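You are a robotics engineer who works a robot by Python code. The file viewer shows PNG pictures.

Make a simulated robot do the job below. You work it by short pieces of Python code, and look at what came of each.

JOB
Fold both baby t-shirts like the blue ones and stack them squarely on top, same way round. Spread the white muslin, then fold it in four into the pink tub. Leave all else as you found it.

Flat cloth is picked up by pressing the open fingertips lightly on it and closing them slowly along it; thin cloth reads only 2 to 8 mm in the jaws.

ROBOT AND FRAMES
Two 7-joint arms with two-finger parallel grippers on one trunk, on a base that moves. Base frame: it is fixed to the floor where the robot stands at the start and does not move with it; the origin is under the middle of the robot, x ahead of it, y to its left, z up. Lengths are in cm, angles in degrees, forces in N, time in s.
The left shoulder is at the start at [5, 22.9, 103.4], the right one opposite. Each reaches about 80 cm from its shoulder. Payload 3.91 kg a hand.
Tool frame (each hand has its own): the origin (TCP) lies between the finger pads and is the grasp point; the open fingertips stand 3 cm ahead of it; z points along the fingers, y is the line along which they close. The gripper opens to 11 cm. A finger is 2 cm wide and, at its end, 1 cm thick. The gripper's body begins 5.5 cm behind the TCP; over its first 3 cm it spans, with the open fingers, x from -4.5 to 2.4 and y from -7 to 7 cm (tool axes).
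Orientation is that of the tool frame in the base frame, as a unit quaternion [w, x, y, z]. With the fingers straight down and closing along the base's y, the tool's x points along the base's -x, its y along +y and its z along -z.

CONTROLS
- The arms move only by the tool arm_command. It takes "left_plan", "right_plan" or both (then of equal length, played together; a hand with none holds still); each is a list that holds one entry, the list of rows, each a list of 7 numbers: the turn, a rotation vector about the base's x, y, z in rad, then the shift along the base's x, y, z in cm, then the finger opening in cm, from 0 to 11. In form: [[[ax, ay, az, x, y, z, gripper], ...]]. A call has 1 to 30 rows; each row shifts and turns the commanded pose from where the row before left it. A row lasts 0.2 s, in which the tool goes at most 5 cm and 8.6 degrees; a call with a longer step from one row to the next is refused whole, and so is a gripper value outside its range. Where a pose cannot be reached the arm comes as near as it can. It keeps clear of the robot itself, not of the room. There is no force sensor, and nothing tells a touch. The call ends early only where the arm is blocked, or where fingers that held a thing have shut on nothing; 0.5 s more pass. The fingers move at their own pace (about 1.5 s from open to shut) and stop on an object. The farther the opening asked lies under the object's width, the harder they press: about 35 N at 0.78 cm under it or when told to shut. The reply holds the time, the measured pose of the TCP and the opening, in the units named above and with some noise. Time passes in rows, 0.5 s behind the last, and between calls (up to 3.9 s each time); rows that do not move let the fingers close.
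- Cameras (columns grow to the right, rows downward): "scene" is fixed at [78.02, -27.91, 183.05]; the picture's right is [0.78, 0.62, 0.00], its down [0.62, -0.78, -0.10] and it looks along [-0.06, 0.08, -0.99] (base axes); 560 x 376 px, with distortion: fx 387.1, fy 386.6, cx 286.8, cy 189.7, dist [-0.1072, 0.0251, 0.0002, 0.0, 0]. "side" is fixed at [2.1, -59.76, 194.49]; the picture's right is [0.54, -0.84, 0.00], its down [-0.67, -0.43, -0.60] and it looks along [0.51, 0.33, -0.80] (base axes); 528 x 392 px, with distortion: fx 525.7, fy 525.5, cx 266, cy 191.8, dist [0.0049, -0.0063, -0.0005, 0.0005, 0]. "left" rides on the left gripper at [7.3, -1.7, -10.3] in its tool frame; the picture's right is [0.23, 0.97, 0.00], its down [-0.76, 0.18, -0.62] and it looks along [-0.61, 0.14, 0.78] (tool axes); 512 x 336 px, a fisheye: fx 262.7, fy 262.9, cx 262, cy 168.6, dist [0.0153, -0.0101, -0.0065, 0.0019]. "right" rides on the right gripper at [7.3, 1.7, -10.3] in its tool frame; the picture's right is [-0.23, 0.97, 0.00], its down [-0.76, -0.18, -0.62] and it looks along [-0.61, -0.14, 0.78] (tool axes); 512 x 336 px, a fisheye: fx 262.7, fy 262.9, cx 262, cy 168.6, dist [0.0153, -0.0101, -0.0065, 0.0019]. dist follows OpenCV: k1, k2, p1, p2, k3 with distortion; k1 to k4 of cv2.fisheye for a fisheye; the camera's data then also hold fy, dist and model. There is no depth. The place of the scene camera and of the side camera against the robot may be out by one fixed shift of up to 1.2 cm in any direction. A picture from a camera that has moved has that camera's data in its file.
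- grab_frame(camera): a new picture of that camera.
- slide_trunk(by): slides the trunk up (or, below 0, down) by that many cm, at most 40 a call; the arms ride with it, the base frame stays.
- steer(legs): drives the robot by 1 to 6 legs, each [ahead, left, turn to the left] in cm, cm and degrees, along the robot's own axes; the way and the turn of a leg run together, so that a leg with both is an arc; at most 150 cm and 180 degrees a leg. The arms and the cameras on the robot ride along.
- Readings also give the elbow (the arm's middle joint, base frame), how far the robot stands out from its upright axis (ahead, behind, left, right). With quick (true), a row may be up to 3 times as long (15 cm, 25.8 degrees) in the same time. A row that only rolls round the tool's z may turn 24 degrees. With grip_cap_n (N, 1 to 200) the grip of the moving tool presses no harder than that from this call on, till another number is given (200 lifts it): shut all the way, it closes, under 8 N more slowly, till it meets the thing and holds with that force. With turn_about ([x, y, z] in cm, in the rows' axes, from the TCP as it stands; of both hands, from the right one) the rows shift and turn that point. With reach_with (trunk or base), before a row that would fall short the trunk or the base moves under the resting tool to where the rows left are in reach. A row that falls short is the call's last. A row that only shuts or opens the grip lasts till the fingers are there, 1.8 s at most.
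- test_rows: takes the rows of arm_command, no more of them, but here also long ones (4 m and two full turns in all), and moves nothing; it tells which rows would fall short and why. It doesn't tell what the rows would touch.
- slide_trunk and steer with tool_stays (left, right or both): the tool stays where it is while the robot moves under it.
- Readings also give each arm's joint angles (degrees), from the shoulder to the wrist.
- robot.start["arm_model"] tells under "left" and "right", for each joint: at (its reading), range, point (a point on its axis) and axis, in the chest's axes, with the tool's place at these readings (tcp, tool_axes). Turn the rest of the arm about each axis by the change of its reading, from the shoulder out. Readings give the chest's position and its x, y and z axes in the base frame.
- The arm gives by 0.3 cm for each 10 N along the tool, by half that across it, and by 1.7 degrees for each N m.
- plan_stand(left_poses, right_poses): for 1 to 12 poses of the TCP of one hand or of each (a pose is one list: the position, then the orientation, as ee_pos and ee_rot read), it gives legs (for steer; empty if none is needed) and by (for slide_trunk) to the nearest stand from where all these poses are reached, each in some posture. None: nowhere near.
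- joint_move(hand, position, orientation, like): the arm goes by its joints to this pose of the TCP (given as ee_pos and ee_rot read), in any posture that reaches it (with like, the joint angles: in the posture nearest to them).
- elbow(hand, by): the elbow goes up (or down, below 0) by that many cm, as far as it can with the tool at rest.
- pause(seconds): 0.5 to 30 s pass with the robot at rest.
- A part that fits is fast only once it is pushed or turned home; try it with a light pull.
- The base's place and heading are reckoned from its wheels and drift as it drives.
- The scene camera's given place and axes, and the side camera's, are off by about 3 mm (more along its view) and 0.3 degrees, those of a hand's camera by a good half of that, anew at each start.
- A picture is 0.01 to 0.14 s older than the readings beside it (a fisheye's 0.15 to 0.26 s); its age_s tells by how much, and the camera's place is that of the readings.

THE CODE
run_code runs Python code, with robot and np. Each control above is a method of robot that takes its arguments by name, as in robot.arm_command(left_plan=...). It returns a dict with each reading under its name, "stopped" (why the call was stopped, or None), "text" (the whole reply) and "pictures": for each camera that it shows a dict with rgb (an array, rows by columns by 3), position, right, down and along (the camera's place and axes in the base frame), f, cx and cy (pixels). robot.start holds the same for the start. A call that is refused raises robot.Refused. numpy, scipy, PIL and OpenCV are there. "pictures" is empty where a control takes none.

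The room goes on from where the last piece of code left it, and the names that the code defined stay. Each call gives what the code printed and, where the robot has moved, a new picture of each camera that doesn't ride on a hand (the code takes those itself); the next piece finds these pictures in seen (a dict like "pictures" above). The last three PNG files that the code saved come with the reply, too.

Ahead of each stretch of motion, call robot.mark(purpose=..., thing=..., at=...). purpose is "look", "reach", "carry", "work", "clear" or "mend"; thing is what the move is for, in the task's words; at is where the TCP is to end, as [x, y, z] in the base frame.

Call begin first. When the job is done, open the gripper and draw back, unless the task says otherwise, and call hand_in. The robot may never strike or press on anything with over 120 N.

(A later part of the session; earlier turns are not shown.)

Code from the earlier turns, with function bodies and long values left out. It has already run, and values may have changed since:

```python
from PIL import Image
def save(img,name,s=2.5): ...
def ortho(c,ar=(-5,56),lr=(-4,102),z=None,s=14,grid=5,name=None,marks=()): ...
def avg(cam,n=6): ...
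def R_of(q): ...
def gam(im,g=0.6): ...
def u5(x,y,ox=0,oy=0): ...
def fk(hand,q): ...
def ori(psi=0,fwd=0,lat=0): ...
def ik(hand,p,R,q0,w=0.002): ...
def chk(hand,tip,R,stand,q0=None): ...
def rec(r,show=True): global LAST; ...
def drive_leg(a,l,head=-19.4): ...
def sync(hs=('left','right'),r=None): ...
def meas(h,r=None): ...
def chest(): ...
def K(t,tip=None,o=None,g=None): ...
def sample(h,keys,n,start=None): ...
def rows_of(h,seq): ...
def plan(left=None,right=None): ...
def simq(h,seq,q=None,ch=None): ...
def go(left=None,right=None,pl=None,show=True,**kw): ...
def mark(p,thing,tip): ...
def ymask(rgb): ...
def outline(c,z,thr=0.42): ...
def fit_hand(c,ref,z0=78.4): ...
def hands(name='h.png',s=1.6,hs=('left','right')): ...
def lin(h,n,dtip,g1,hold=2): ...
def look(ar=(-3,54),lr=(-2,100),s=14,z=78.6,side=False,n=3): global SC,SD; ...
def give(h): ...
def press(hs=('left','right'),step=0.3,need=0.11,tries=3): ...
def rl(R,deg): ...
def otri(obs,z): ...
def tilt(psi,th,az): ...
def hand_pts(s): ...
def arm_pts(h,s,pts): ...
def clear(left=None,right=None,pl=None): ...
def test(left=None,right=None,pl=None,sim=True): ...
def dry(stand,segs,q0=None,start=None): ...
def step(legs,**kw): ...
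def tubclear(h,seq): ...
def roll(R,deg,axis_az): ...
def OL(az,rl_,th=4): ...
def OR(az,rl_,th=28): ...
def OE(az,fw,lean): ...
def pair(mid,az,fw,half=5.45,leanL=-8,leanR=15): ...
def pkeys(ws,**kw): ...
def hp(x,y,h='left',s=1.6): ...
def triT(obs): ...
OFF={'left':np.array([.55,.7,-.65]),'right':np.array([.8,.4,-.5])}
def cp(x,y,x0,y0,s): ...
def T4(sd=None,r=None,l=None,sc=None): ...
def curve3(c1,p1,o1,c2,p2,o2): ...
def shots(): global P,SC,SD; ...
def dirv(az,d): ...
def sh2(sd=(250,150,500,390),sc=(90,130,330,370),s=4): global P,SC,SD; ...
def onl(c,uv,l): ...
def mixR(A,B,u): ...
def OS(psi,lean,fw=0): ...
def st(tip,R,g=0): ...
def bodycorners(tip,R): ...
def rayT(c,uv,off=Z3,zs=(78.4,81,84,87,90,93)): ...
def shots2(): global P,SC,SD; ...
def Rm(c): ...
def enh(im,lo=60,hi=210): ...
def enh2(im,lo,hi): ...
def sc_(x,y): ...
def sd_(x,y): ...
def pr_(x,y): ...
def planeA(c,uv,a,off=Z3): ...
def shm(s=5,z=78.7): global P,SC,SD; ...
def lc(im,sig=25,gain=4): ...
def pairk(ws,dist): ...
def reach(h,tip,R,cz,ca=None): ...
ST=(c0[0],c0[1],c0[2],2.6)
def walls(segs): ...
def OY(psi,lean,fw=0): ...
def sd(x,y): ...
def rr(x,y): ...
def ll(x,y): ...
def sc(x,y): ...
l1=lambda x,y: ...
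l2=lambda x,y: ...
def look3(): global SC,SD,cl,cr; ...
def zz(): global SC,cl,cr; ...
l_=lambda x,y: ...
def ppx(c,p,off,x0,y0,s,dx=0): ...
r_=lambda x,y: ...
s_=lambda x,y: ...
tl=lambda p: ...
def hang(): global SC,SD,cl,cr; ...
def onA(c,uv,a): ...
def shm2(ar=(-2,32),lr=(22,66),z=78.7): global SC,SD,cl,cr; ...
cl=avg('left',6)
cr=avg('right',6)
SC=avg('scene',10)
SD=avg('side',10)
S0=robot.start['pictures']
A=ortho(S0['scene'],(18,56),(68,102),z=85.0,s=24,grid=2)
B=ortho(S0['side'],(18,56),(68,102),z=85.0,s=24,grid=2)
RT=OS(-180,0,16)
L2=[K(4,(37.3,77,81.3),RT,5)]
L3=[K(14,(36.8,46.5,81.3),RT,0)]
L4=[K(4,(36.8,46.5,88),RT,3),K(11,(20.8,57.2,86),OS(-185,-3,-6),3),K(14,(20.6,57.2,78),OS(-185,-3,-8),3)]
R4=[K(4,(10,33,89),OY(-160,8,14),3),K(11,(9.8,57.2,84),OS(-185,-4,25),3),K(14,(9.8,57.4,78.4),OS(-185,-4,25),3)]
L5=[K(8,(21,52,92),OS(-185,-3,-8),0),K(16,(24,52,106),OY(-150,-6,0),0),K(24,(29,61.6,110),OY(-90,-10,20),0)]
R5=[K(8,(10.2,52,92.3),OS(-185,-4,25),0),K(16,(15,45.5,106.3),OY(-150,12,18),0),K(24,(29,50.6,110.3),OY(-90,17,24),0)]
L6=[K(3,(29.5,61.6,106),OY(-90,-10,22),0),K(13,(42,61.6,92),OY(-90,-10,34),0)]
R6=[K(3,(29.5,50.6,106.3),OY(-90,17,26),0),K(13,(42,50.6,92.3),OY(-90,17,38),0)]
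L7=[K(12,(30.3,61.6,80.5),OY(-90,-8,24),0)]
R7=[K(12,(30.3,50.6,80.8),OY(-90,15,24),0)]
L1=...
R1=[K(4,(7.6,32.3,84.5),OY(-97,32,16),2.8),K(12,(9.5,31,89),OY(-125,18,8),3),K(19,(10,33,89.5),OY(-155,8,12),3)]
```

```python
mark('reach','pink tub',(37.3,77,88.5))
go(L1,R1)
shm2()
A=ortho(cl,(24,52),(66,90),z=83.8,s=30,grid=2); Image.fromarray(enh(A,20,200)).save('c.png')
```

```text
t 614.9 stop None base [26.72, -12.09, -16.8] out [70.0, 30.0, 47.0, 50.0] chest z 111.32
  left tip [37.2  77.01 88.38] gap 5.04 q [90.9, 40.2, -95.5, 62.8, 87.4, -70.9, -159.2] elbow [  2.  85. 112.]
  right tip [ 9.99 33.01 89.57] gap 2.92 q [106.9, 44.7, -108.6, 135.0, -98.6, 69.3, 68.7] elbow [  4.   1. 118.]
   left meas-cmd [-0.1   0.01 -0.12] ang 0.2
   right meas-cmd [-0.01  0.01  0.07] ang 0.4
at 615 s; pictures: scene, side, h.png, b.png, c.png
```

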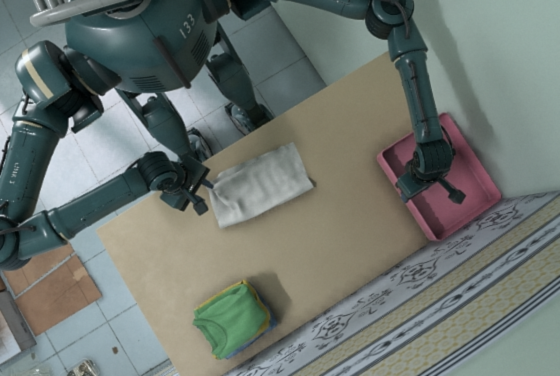

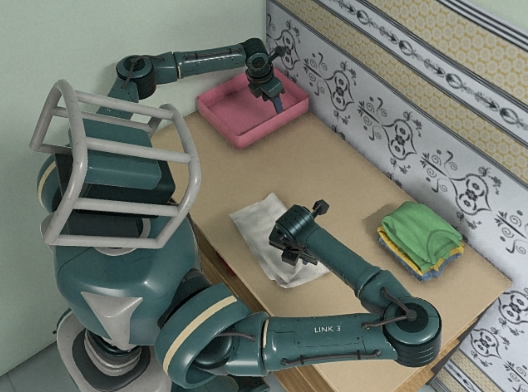

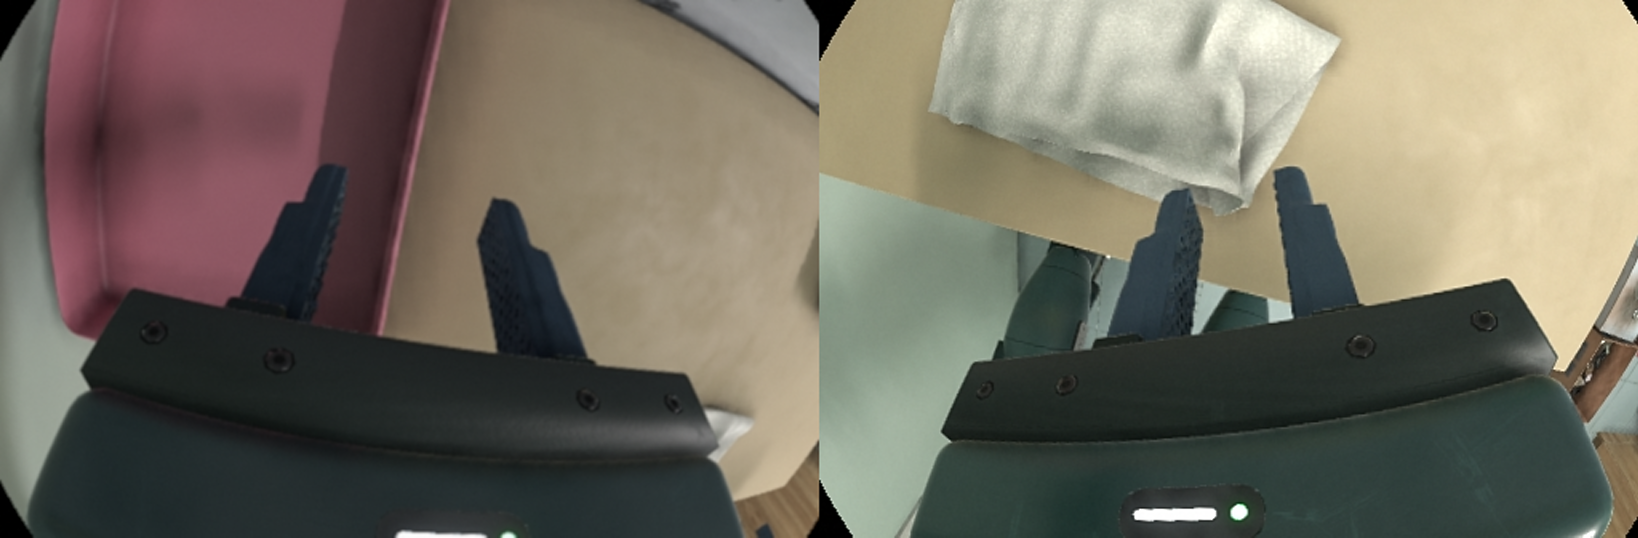

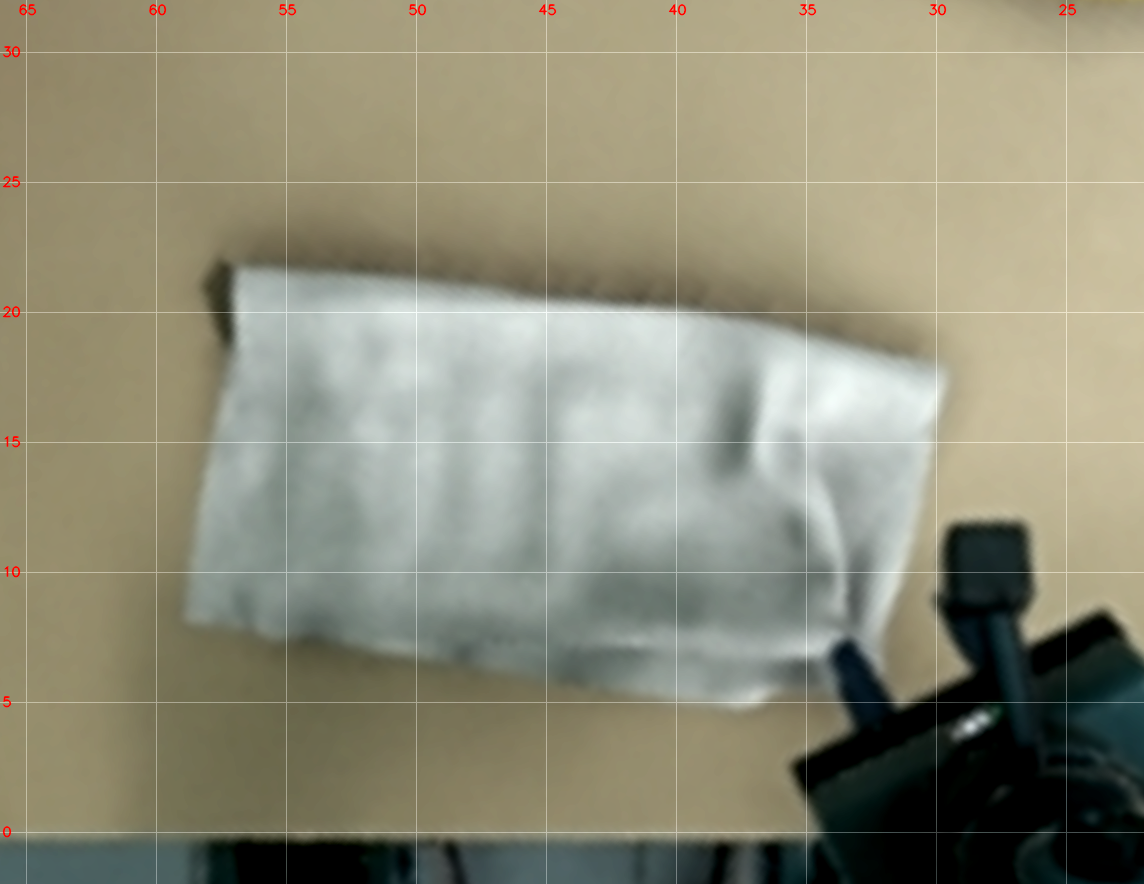

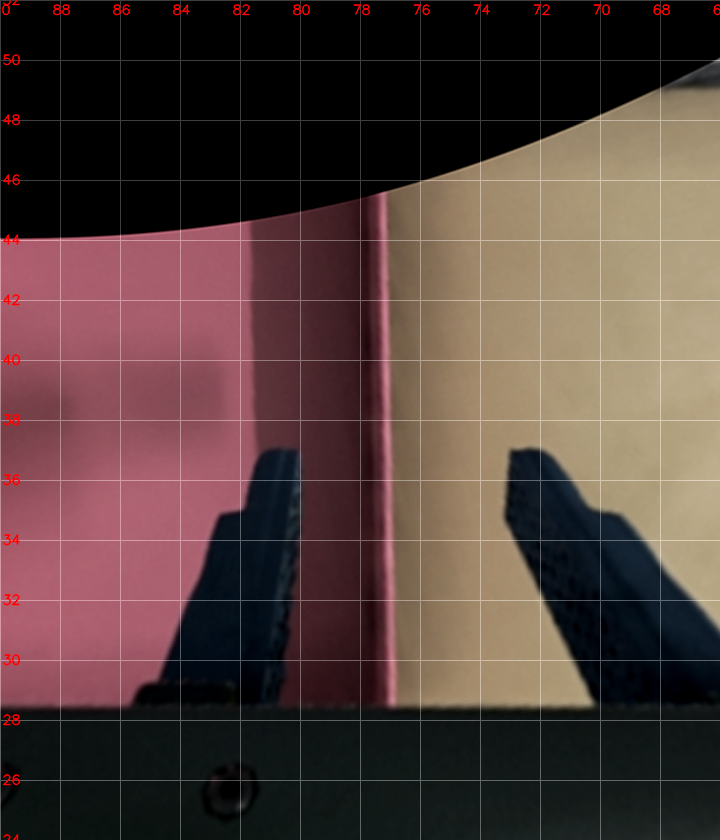

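```python
RT=OS(-179,0,16)
mark('reach','pink tub',(37.9,77.15,80.8))
go([K(5,(37.9,77.15,80.8),RT,3.0)],None,show=False)
go(pl={'left':lin('left',5,(0,0,0),0.0,3)},grip_cap_n=15)
P=hands('h.png')
```

```text
t 618.6 stop None base [26.72, -12.09, -16.8] out [71.0, 30.0, 46.0, 50.0] chest z 111.37
  left tip [37.79 77.18 80.68] gap 0.28 q [83.7, 36.8, -97.8, 56.9, 86.4, -62.6, -159.5] elbow [  3.  84. 108.]
  right tip [ 9.99 33.03 89.56] gap 2.92 q [106.8, 44.7, -108.6, 135.0, -98.7, 69.2, 68.6] elbow [  4.   1. 117.]
   left meas-cmd [-0.11  0.03 -0.12] ang 0.2
at 619 s; pictures: scene, side, h.png
```

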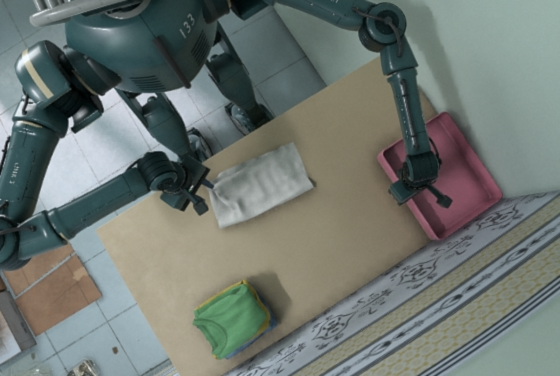

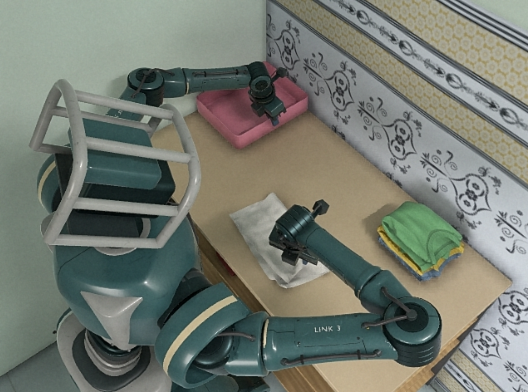

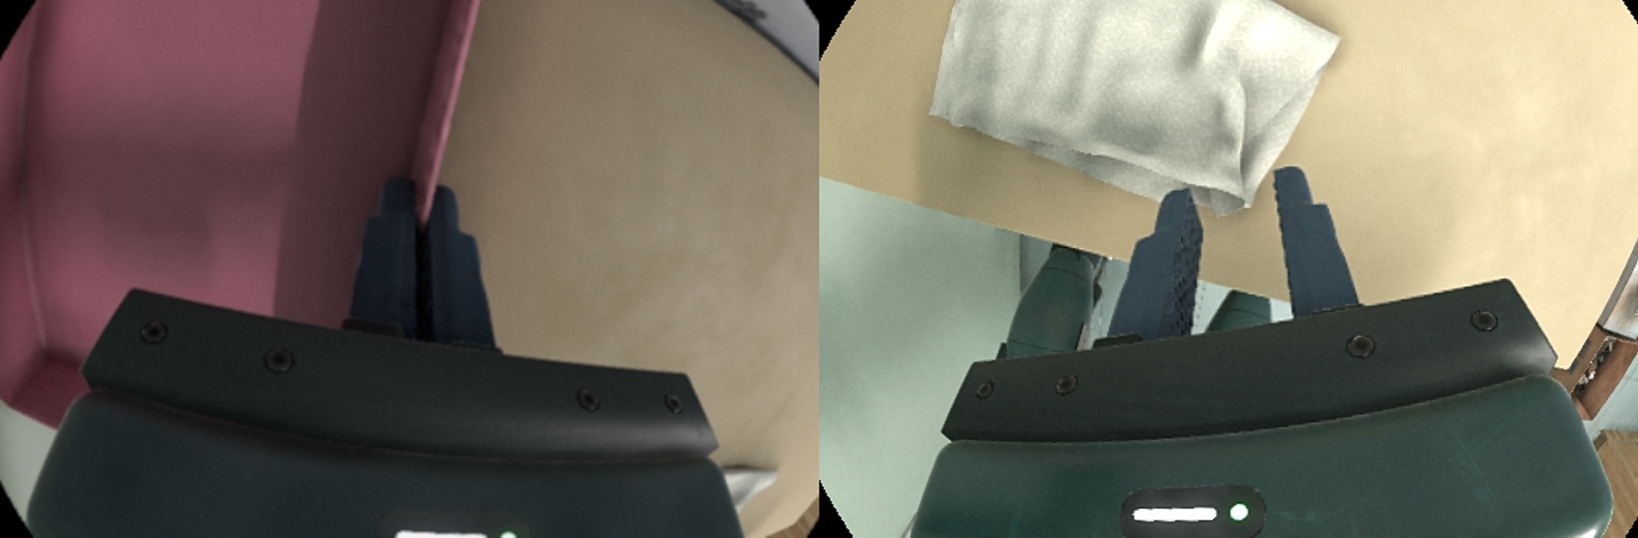

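```python
Lk=[K(4,(37.6,72,80.95),RT,0),K(18,(37.7,46.6,80.95),RT,0)]
test(Lk,None)
mark('carry','pink tub',(37.7,46.6,80.95))
go(Lk,None)
shm2(ar=(2,54),lr=(26,72))
```

```text
left rows 18 max step 2.19 max turn 0.0
  ik err 0.0 end q [  84.    1. -100.   47.   80.  -68. -131.] elbow l range 66 84 end elbow [  9.  66. 108.]
every row is in reach
clear: arms 13.8 (row 17), left wall 8.4, back wall 8.0, lowest body z 88.0
t 622.7 stop None base [26.72, -12.1, -16.8] out [69.0, 30.0, 30.0, 50.0] chest z 111.47
  left tip [37.52 46.58 80.81] gap 0.28 q [83.6, 0.9, -99.2, 47.6, 79.6, -68.0, -131.0] elbow [  9.  66. 108.]
  right tip [10.   33.04 89.55] gap 2.92 q [106.7, 44.7, -108.8, 135.0, -98.9, 69.1, 68.7] elbow [  4.   1. 118.]
   left meas-cmd [-0.18 -0.02 -0.14] ang 0.3
at 623 s; pictures: scene, side, h.png, b.png, c.png
```

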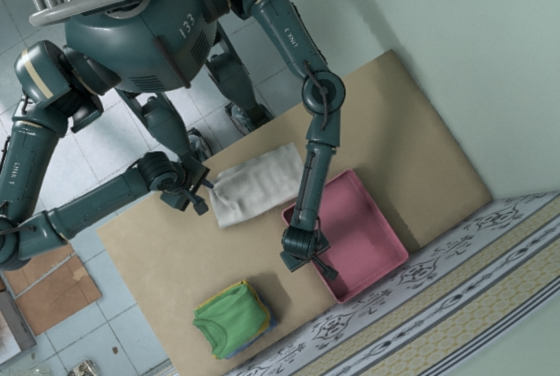

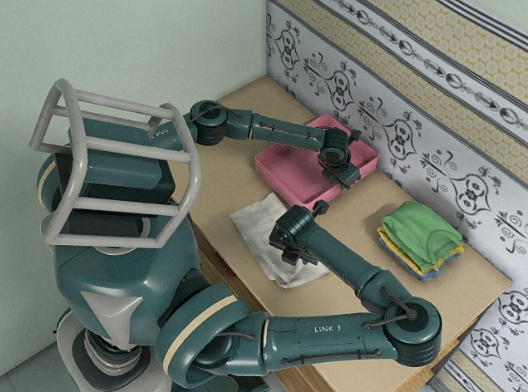

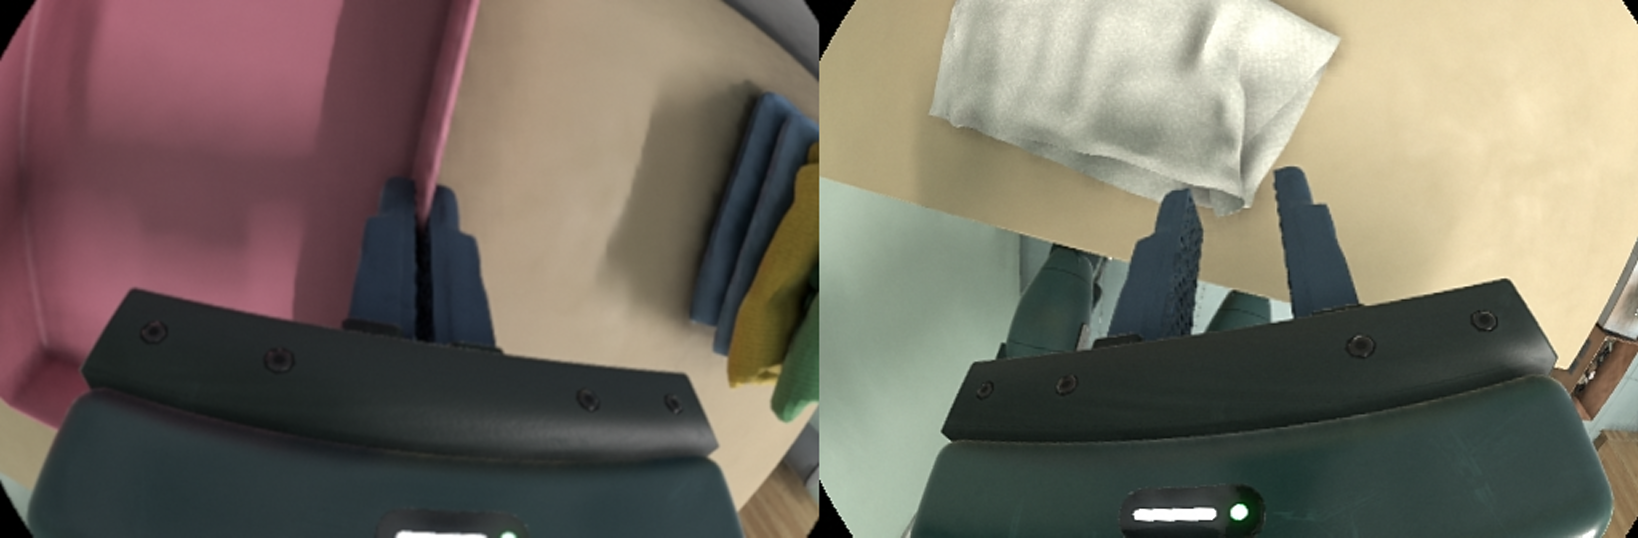

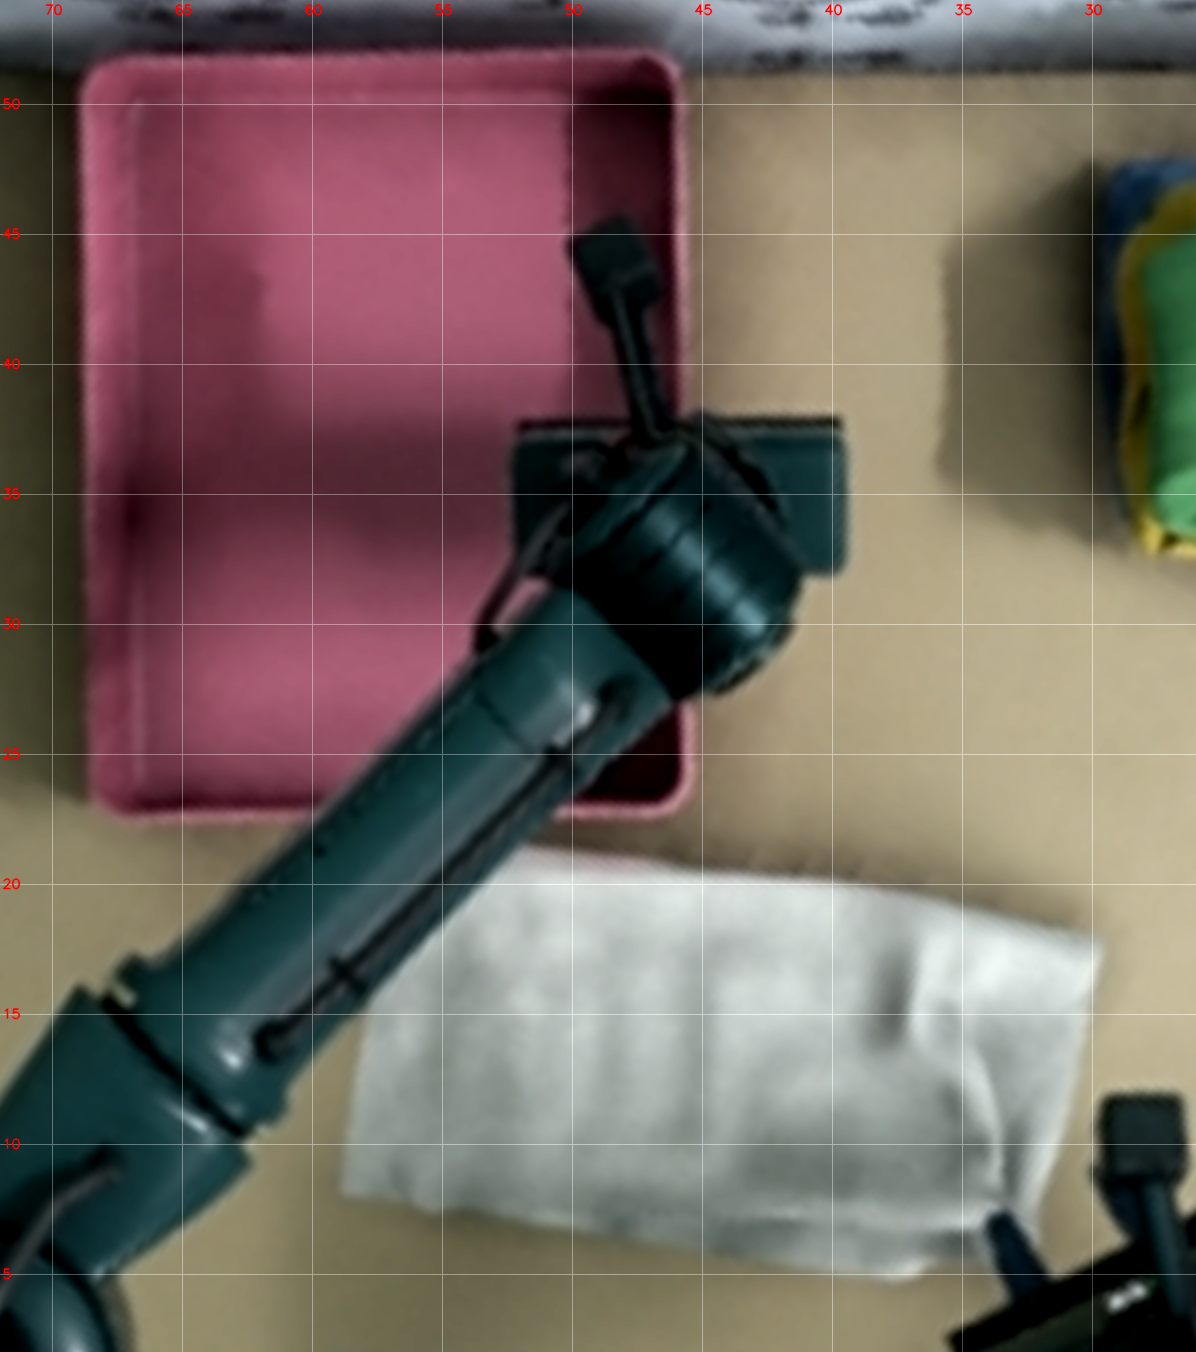

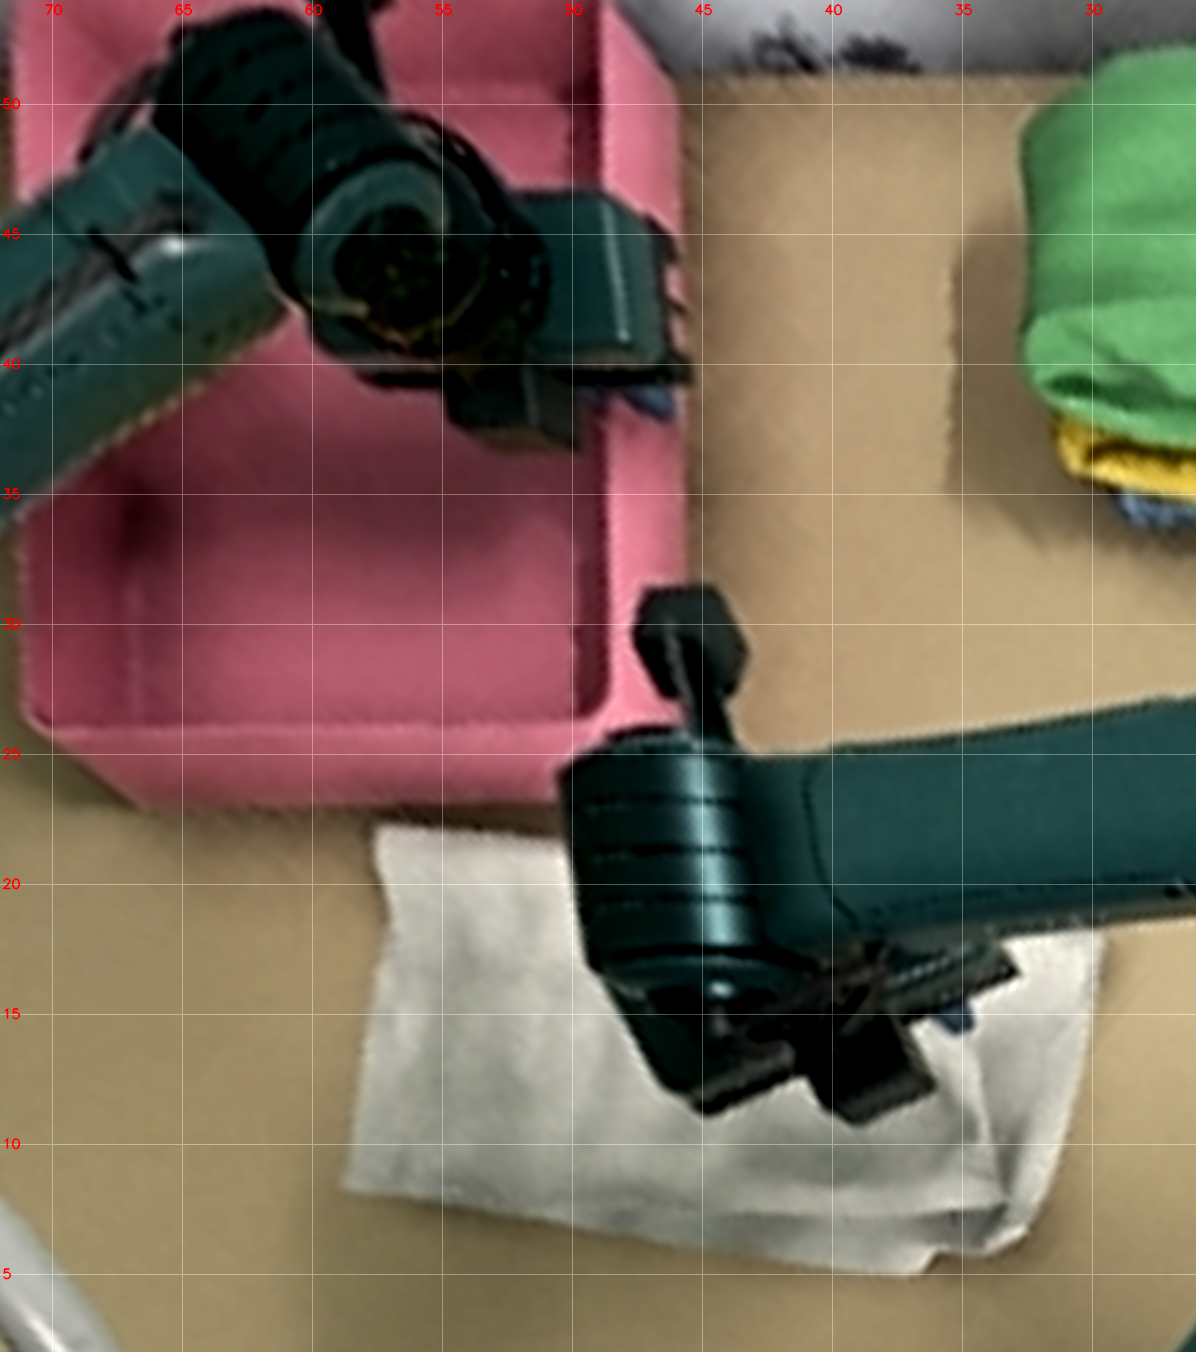

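```python
RL4=OS(-186,-4,-4); RR4=OS(-186,-4,27)
go(pl={'left':lin('left',3,(0,0,-0.1),3.0,1)},grip_cap_n=200,show=False)
L4=[K(4,(37.2,46.6,87.3),OS(-179,0,15),3.2),K(11,(22,56,87),OS(-185,-3,-2),3.4),K(15,(20.5,56.5,82),RL4,3.4)]
R4=[K(5,(9.5,38,88.5),OY(-165,6,17),3.2),K(11,(9.8,53,85),OS(-183,-2,26),3.7),K(15,(10.2,57.1,82),RR4,3.9)]
test(L4,R4)
def tubd(h,seq,lo=(22.8,45.6,70),hi=(50.6,67.4,84.4)):
    "least distance of hand spheres from the tub's four walls (fixed frame)"
    m=99; lo=np.array(lo,float); hi=np.array(hi,float)
    boxes=[(lo,np.array([lo[0]+.4,hi[1],hi[2]])),(np.array([hi[0]-.4,lo[1],lo[2]]),hi),(lo,np.array([hi[0],lo[1]+.4,hi[2]])),(np.array([lo[0],hi[1]-.4,lo[2]]),hi)]
    out=[]
    for s in seq:
        R=s['R']; tip=s['tip']-OFF[h]; g=s['g']; pts=[]
        for z in np.arange(0,8.6,0.5):
            th=1.0 if z<2.2 else 1.5 if z<5.5 else 2.2; w=1.0 if z<2.2 else 1.2
            for x in ((-w,w) if z<5.5 else (-2.5,w)):
                for y in (g/2,g/2+th,-g/2,-g/2-th): pts.append((x,y,-z))
        for x in np.linspace(-4.5,2.4,6):
            for y in np.linspace(-7,7,15): pts.append((x,y,-8.5)); pts.append((x,y,-11.5))
        A=tip+np.array(pts)@R.T
        out.append(min(np.linalg.norm(np.maximum(0,np.maximum(a-A,A-b)),axis=1).min() for a,b in boxes))
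    return np.round(out,1)
pl=plan(L4,R4); print(tubd('left',pl['left']))
print(tubd('left',[dict(tip=np.array([20.5,56.5,77.8]),R=RL4,g=3.4)]))
```

```text
left rows 15 max step 3.51 max turn 2.6
  ik err 0.0 end q [  85.   32.  -97.   92.   91.  -80. -129.] elbow l range 66 82 end elbow [  5.  82. 109.]
right rows 15 max step 3.14 max turn 3.5
  ik err 0.0 end q [  92.  -18. -110.   92. -110.   86.  121.] elbow l range 1 33 end elbow [  9.  33. 112.]
every row is in reach
clear: arms 3.8 (row 13), left wall 10.2, back wall 8.1, lowest body z 87.5
[1.2 1.7 3.  3.5 3.4 3.4 3.5 4.4 3.4 3.3 3.1 2.6 1.8 1.4 1.2]
[0.8]
at 624 s; pictures: scene, side
```

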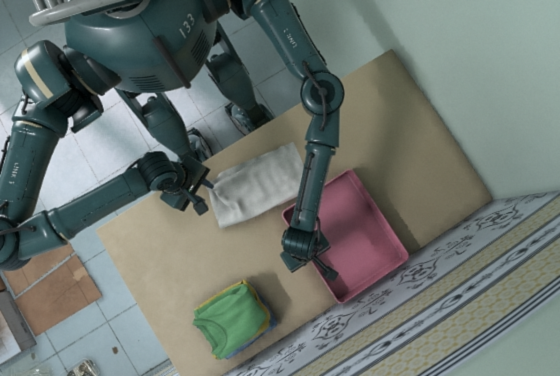

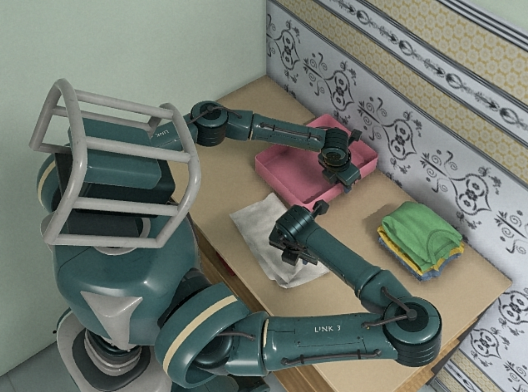

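```python
for ps,le,fw in [(-183,-3,0),(-181,-3,3),(-180,-3,5)]:
    print(ps,le,fw,tubd('left',[dict(tip=np.array([20.5,56.5,77.75]),R=OS(ps,le,fw),g=3.4)]))
RL4=OS(-181,-3,2); RR4=OS(-186,-4,32)
L4=[K(4,(37.2,46.6,87.3),OS(-179,0,15),3.2),K(11,(22,56,87),OS(-181,-3,3),3.4),K(15,(20.5,56.5,82),RL4,3.4)]
R4=[K(5,(10,38,88),OY(-165,6,19),3.2),K(11,(10,53,84.5),OS(-183,-2,31),3.7),K(15,(10.2,57.1,82),RR4,3.9)]
test(L4,R4)
dry(ST,[(L4,R4),([K(3,(20.5,56.5,77.8),RL4,3.4)],[K(3,(10.2,57.1,78.4),RR4,3.9)])]);
```

```text
-183 -3 0 [1.4]
-181 -3 3 [1.7]
-180 -3 5 [1.9]
left rows 15 max step 3.55 max turn 1.8
  ik err 0.0 end q [  86.   34.  -99.   98.   85.  -76. -119.] elbow l range 66 83 end elbow [  4.  83. 109.]
right rows 15 max step 3.14 max turn 3.7
  ik err 0.0 end q [  91.  -19. -110.   93. -116.   90.  124.] elbow l range 1 33 end elbow [  9.  33. 111.]
every row is in reach
clear: arms 3.8 (row 14), left wall 9.2, back wall 8.1, lowest body z 86.9
seg: arms 3.8(row 14) lwall 9.2 bwall 8.1 | left err 0.00 q [86, 34, -99, 98, 85, -76, -119] | right err 0.00 q [91, -19, -110, 93, -115, 90, 124]
seg: arms 3.5(row 2) lwall 9.4 bwall 21.6 | left err 0.00 q [82, 33, -101, 96, 82, -72, -119] | right err 0.00 q [87, -20, -115, 90, -118, 87, 125]
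at 624 s; pictures: scene, side
```

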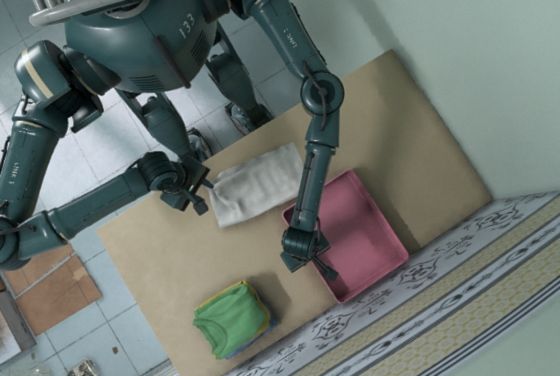

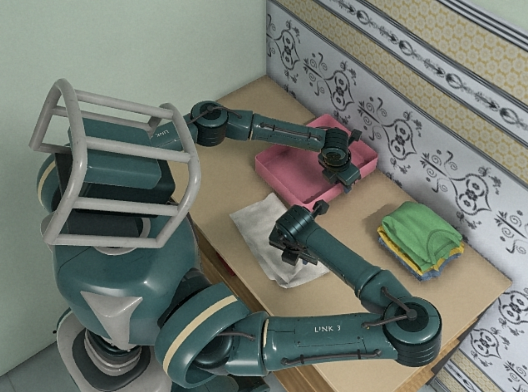

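```python
RL4=OS(-181,-3,1); RR4=OS(-186,-4,29)
L4=[K(4,(37.2,46.6,87.3),OS(-179,0,15),3.2),K(11,(22,56,87),OS(-181,-3,2),3.4),K(15,(20.5,56.5,81.5),RL4,3.4)]
R4=[K(5,(10,38,88),OY(-165,6,19),3.2),K(11,(10,53,84.5),OS(-183,-2,29),3.7),K(15,(10.2,57.1,81.8),RR4,3.9)]
test(L4,R4)
mark('reach','white muslin',(20.5,56.5,81.5))
go(L4,R4)
def o2(ar=(4,26),lr=(46,66),zl=77.9,zr=78.0,s=38):
    global cl,cr
    cl=avg('left',5); cr=avg('right',5)
    A=ortho(cl,ar,lr,z=zl,s=s,grid=2); B=ortho(cr,ar,lr,z=zr,s=s,grid=2)
    Image.fromarray(np.hstack([enh(A,25,190),enh(B,30,225)])).save('b.png'); save(np.hstack([cl['rgb'],cr['rgb']]),'h.png',1.6)
o2()
```

```text
left rows 15 max step 3.54 max turn 1.9
  ik err 0.0 end q [  86.   34.  -99.   97.   86.  -76. -120.] elbow l range 66 83 end elbow [  4.  83. 109.]
right rows 15 max step 3.14 max turn 3.5
  ik err 0.0 end q [  91.  -18. -110.   92. -113.   88.  122.] elbow l range 1 33 end elbow [  9.  33. 111.]
every row is in reach
clear: arms 3.3 (row 14), left wall 9.4, back wall 8.1, lowest body z 87.1
t 627.6 stop None base [26.72, -12.1, -16.8] out [57.0, 30.0, 45.0, 30.0] chest z 111.67
  left tip [20.4  56.56 81.4 ] gap 3.27 q [84.7, 33.9, -97.9, 97.0, 85.0, -76.7, -120.1] elbow [  4.  83. 109.]
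  right tip [10.17 57.12 81.83] gap 3.82 q [90.5, -18.0, -109.7, 92.1, -113.8, 88.4, 122.7] elbow [  9.  33. 111.]
   left meas-cmd [-0.1   0.06 -0.1 ] ang 0.3
   right meas-cmd [-0.03  0.02  0.03] ang 0.5
at 628 s; pictures: scene, side, b.png, h.png
```

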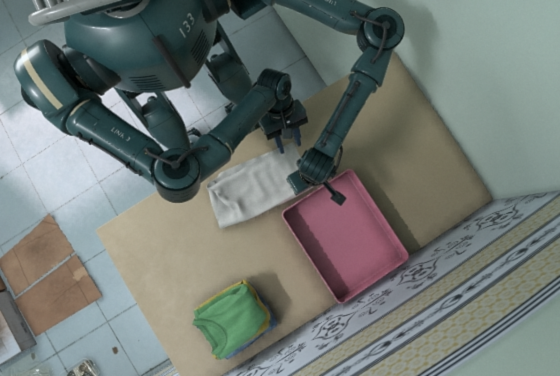

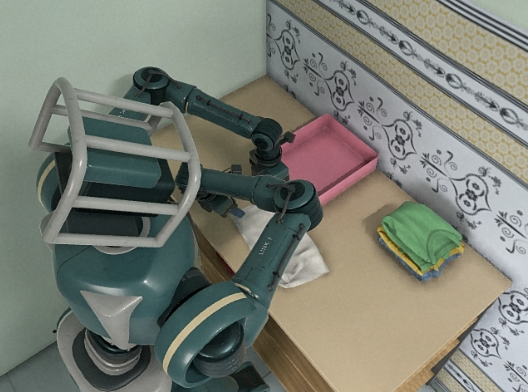

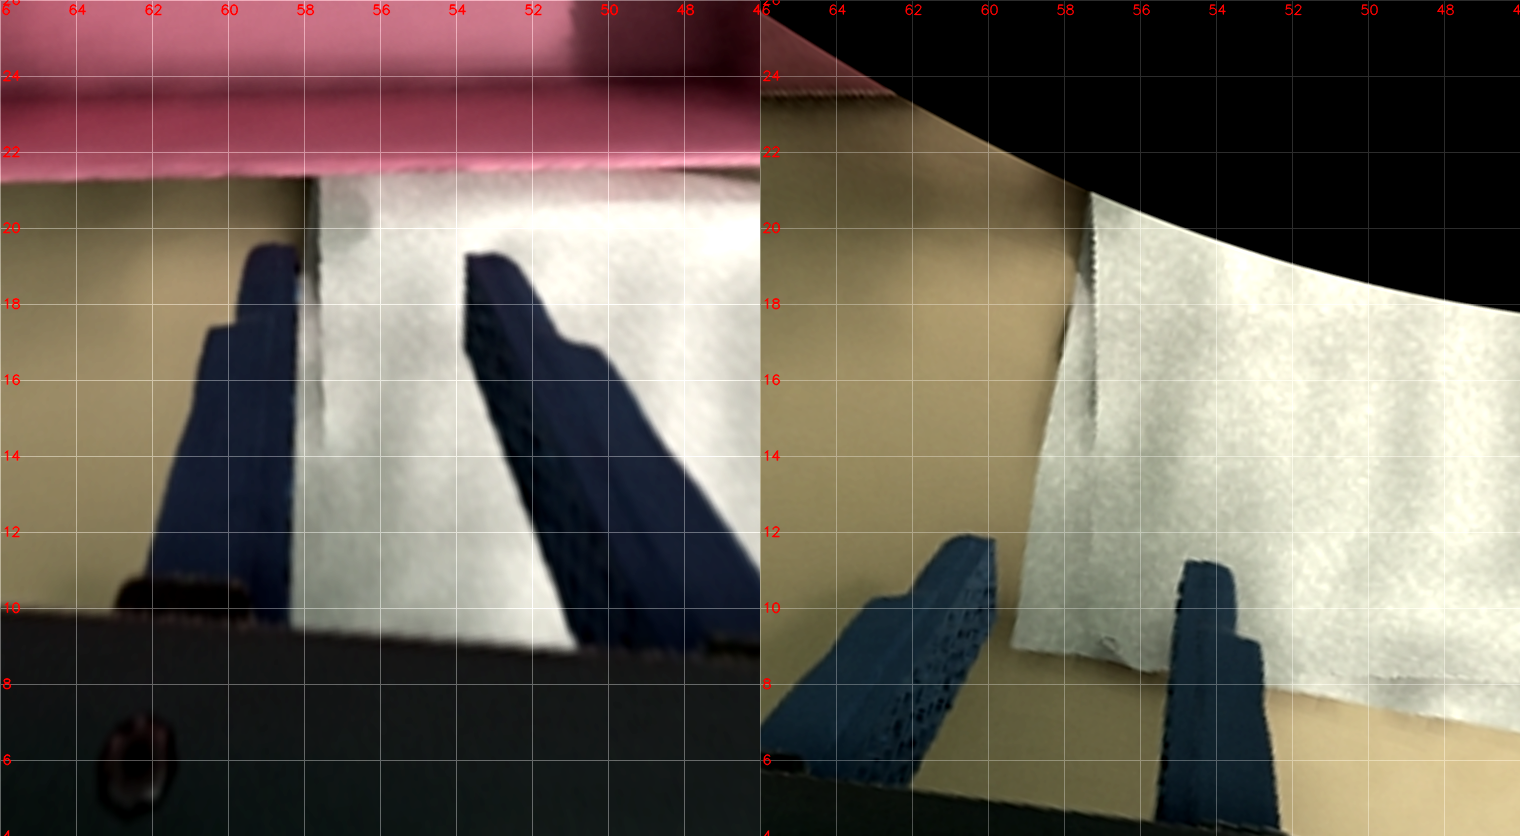

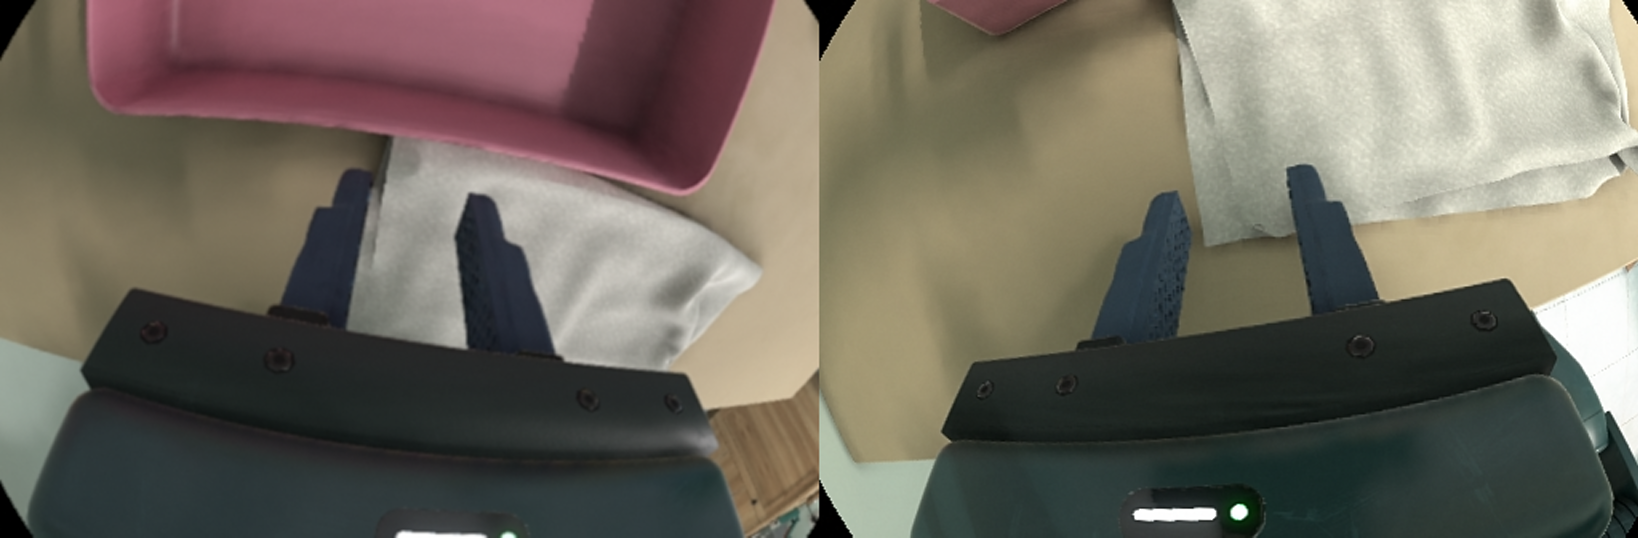

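```python
Lk=[K(4,(20.7,56.5,77.85),RL4,3.25)]
Rk=[K(4,(10.8,57.4,78.55),RR4,4.2)]
test(Lk,Rk)
mark('reach','white muslin',(20.7,56.5,77.85))
go(Lk,Rk)
press(('left','right'),step=0.2,need=0.2,tries=4)
o2()
```

```text
left rows 4 max step 1.09 max turn 0.0
  ik err 0.0 end q [  81.   33. -100.   94.   82.  -73. -121.] elbow l range 82 82 end elbow [  4.  82. 107.]
right rows 4 max step 0.99 max turn 0.0
  ik err 0.0 end q [  87.  -19. -114.   88. -116.   85.  122.] elbow l range 33 33 end elbow [  8.  33. 109.]
every row is in reach
clear: arms 2.7 (row 3), left wall 9.6, back wall 21.1, lowest body z 83.8
t 628.9 stop None base [26.72, -12.1, -16.8] out [57.0, 30.0, 44.0, 30.0] chest z 111.47
  left tip [20.56 56.53 77.79] gap 3.27 q [82.0, 32.7, -100.5, 94.5, 82.7, -72.8, -120.7] elbow [  4.  82. 107.]
  right tip [10.77 57.43 78.62] gap 4.12 q [86.3, -18.7, -112.5, 88.4, -117.2, 86.3, 121.8] elbow [  8.  33. 109.]
   left meas-cmd [-0.14  0.03 -0.06] ang 0.3
   right meas-cmd [-0.03  0.03  0.07] ang 0.5
{'left': (0.27, array([20.56, 56.56, 77.72])), 'right': (0.34, array([10.76, 57.41, 78.49]))}
at 630 s; pictures: scene, side, b.png, h.png
```

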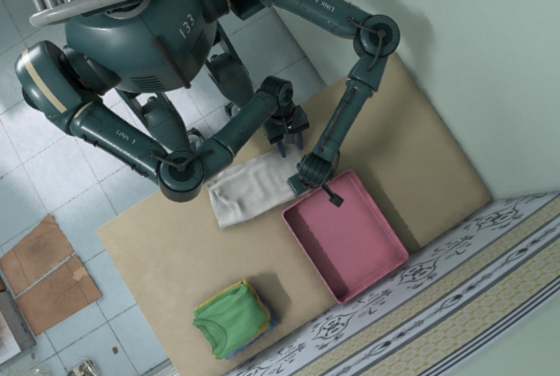

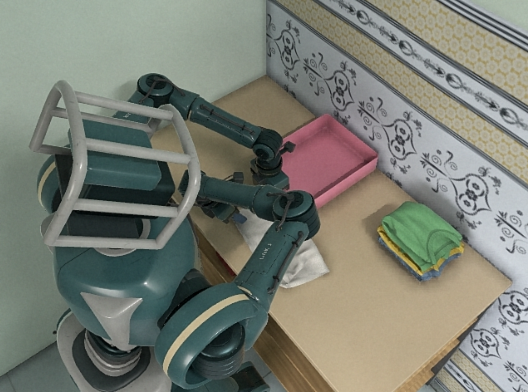

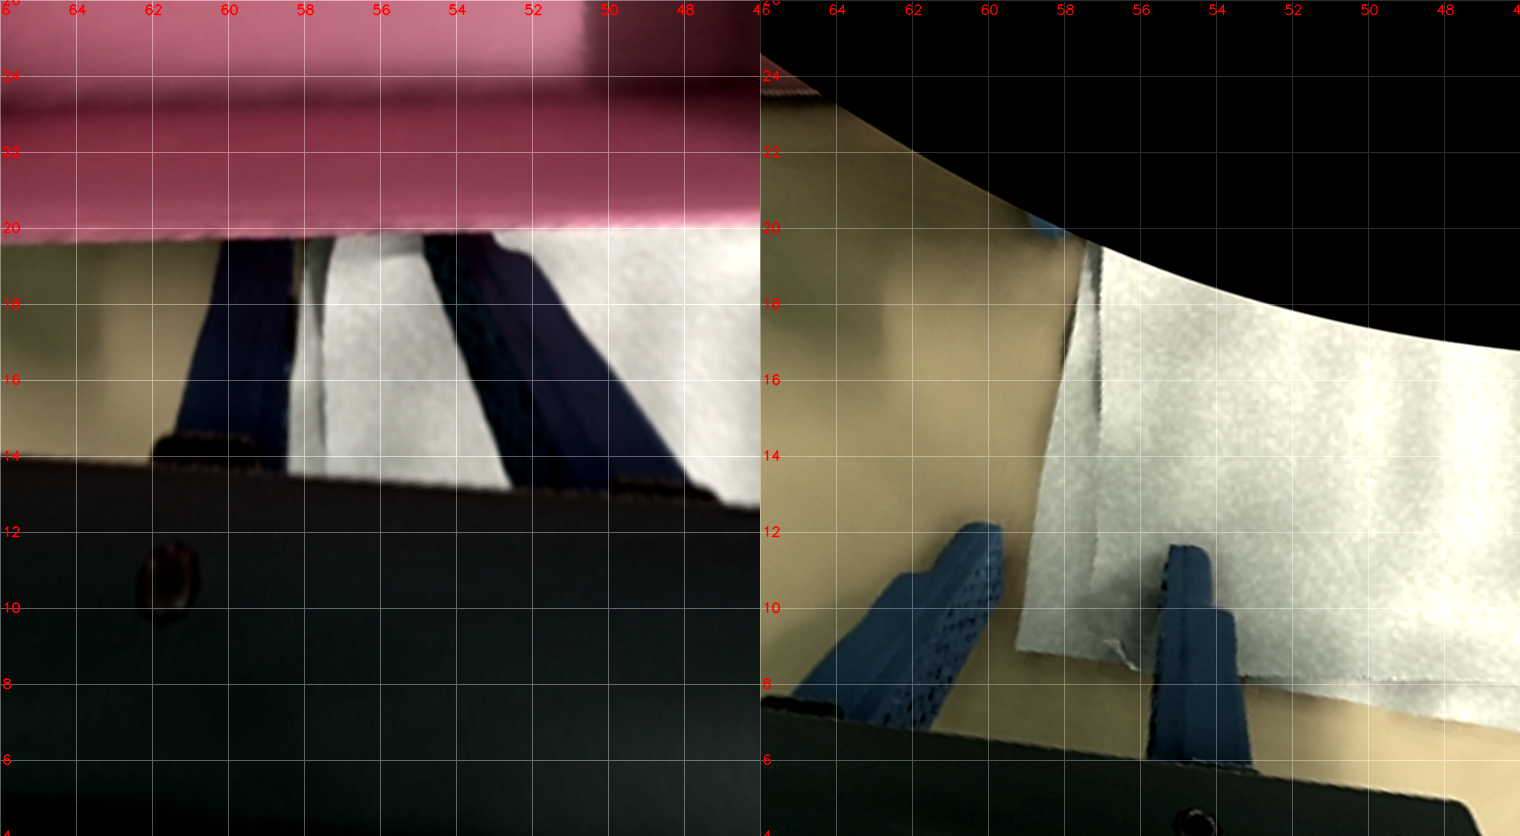

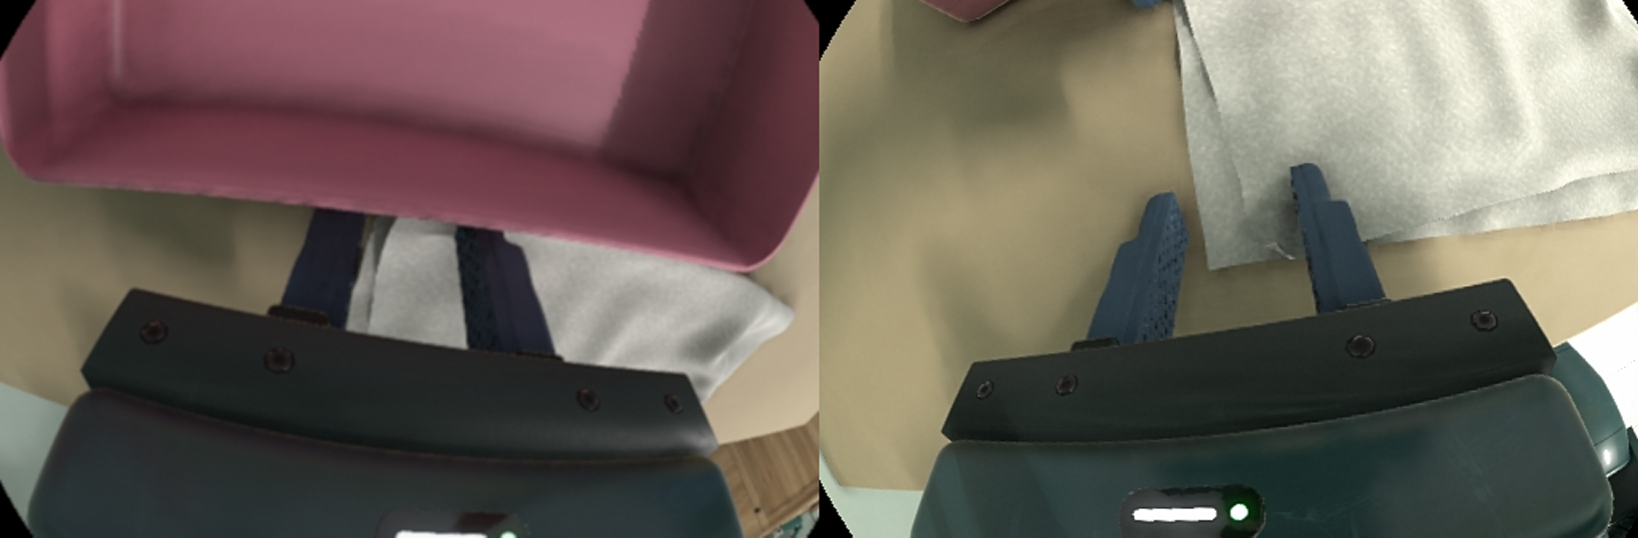

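```python
go(pl={'left':lin('left',4,(0,-0.55,0),1.7,0),'right':lin('right',4,(-0.08,-0.8,0),2.1,0)})
P=hands('h.png')
```

```text
t 631.0 stop None base [26.72, -12.1, -16.8] out [57.0, 30.0, 44.0, 30.0] chest z 111.27
  left tip [20.6  56.04 77.68] gap 1.61 q [82.0, 31.8, -100.2, 93.9, 82.9, -73.2, -120.2] elbow [  5.  82. 107.]
  right tip [10.59 56.74 78.42] gap 2.04 q [85.2, -17.2, -111.7, 90.2, -118.8, 87.7, 122.0] elbow [  9.  32. 108.]
   left meas-cmd [-0.1   0.09  0.23] ang 0.3
   right meas-cmd [-0.13  0.14  0.27] ang 0.5
at 631 s; pictures: scene, side, h.png
```

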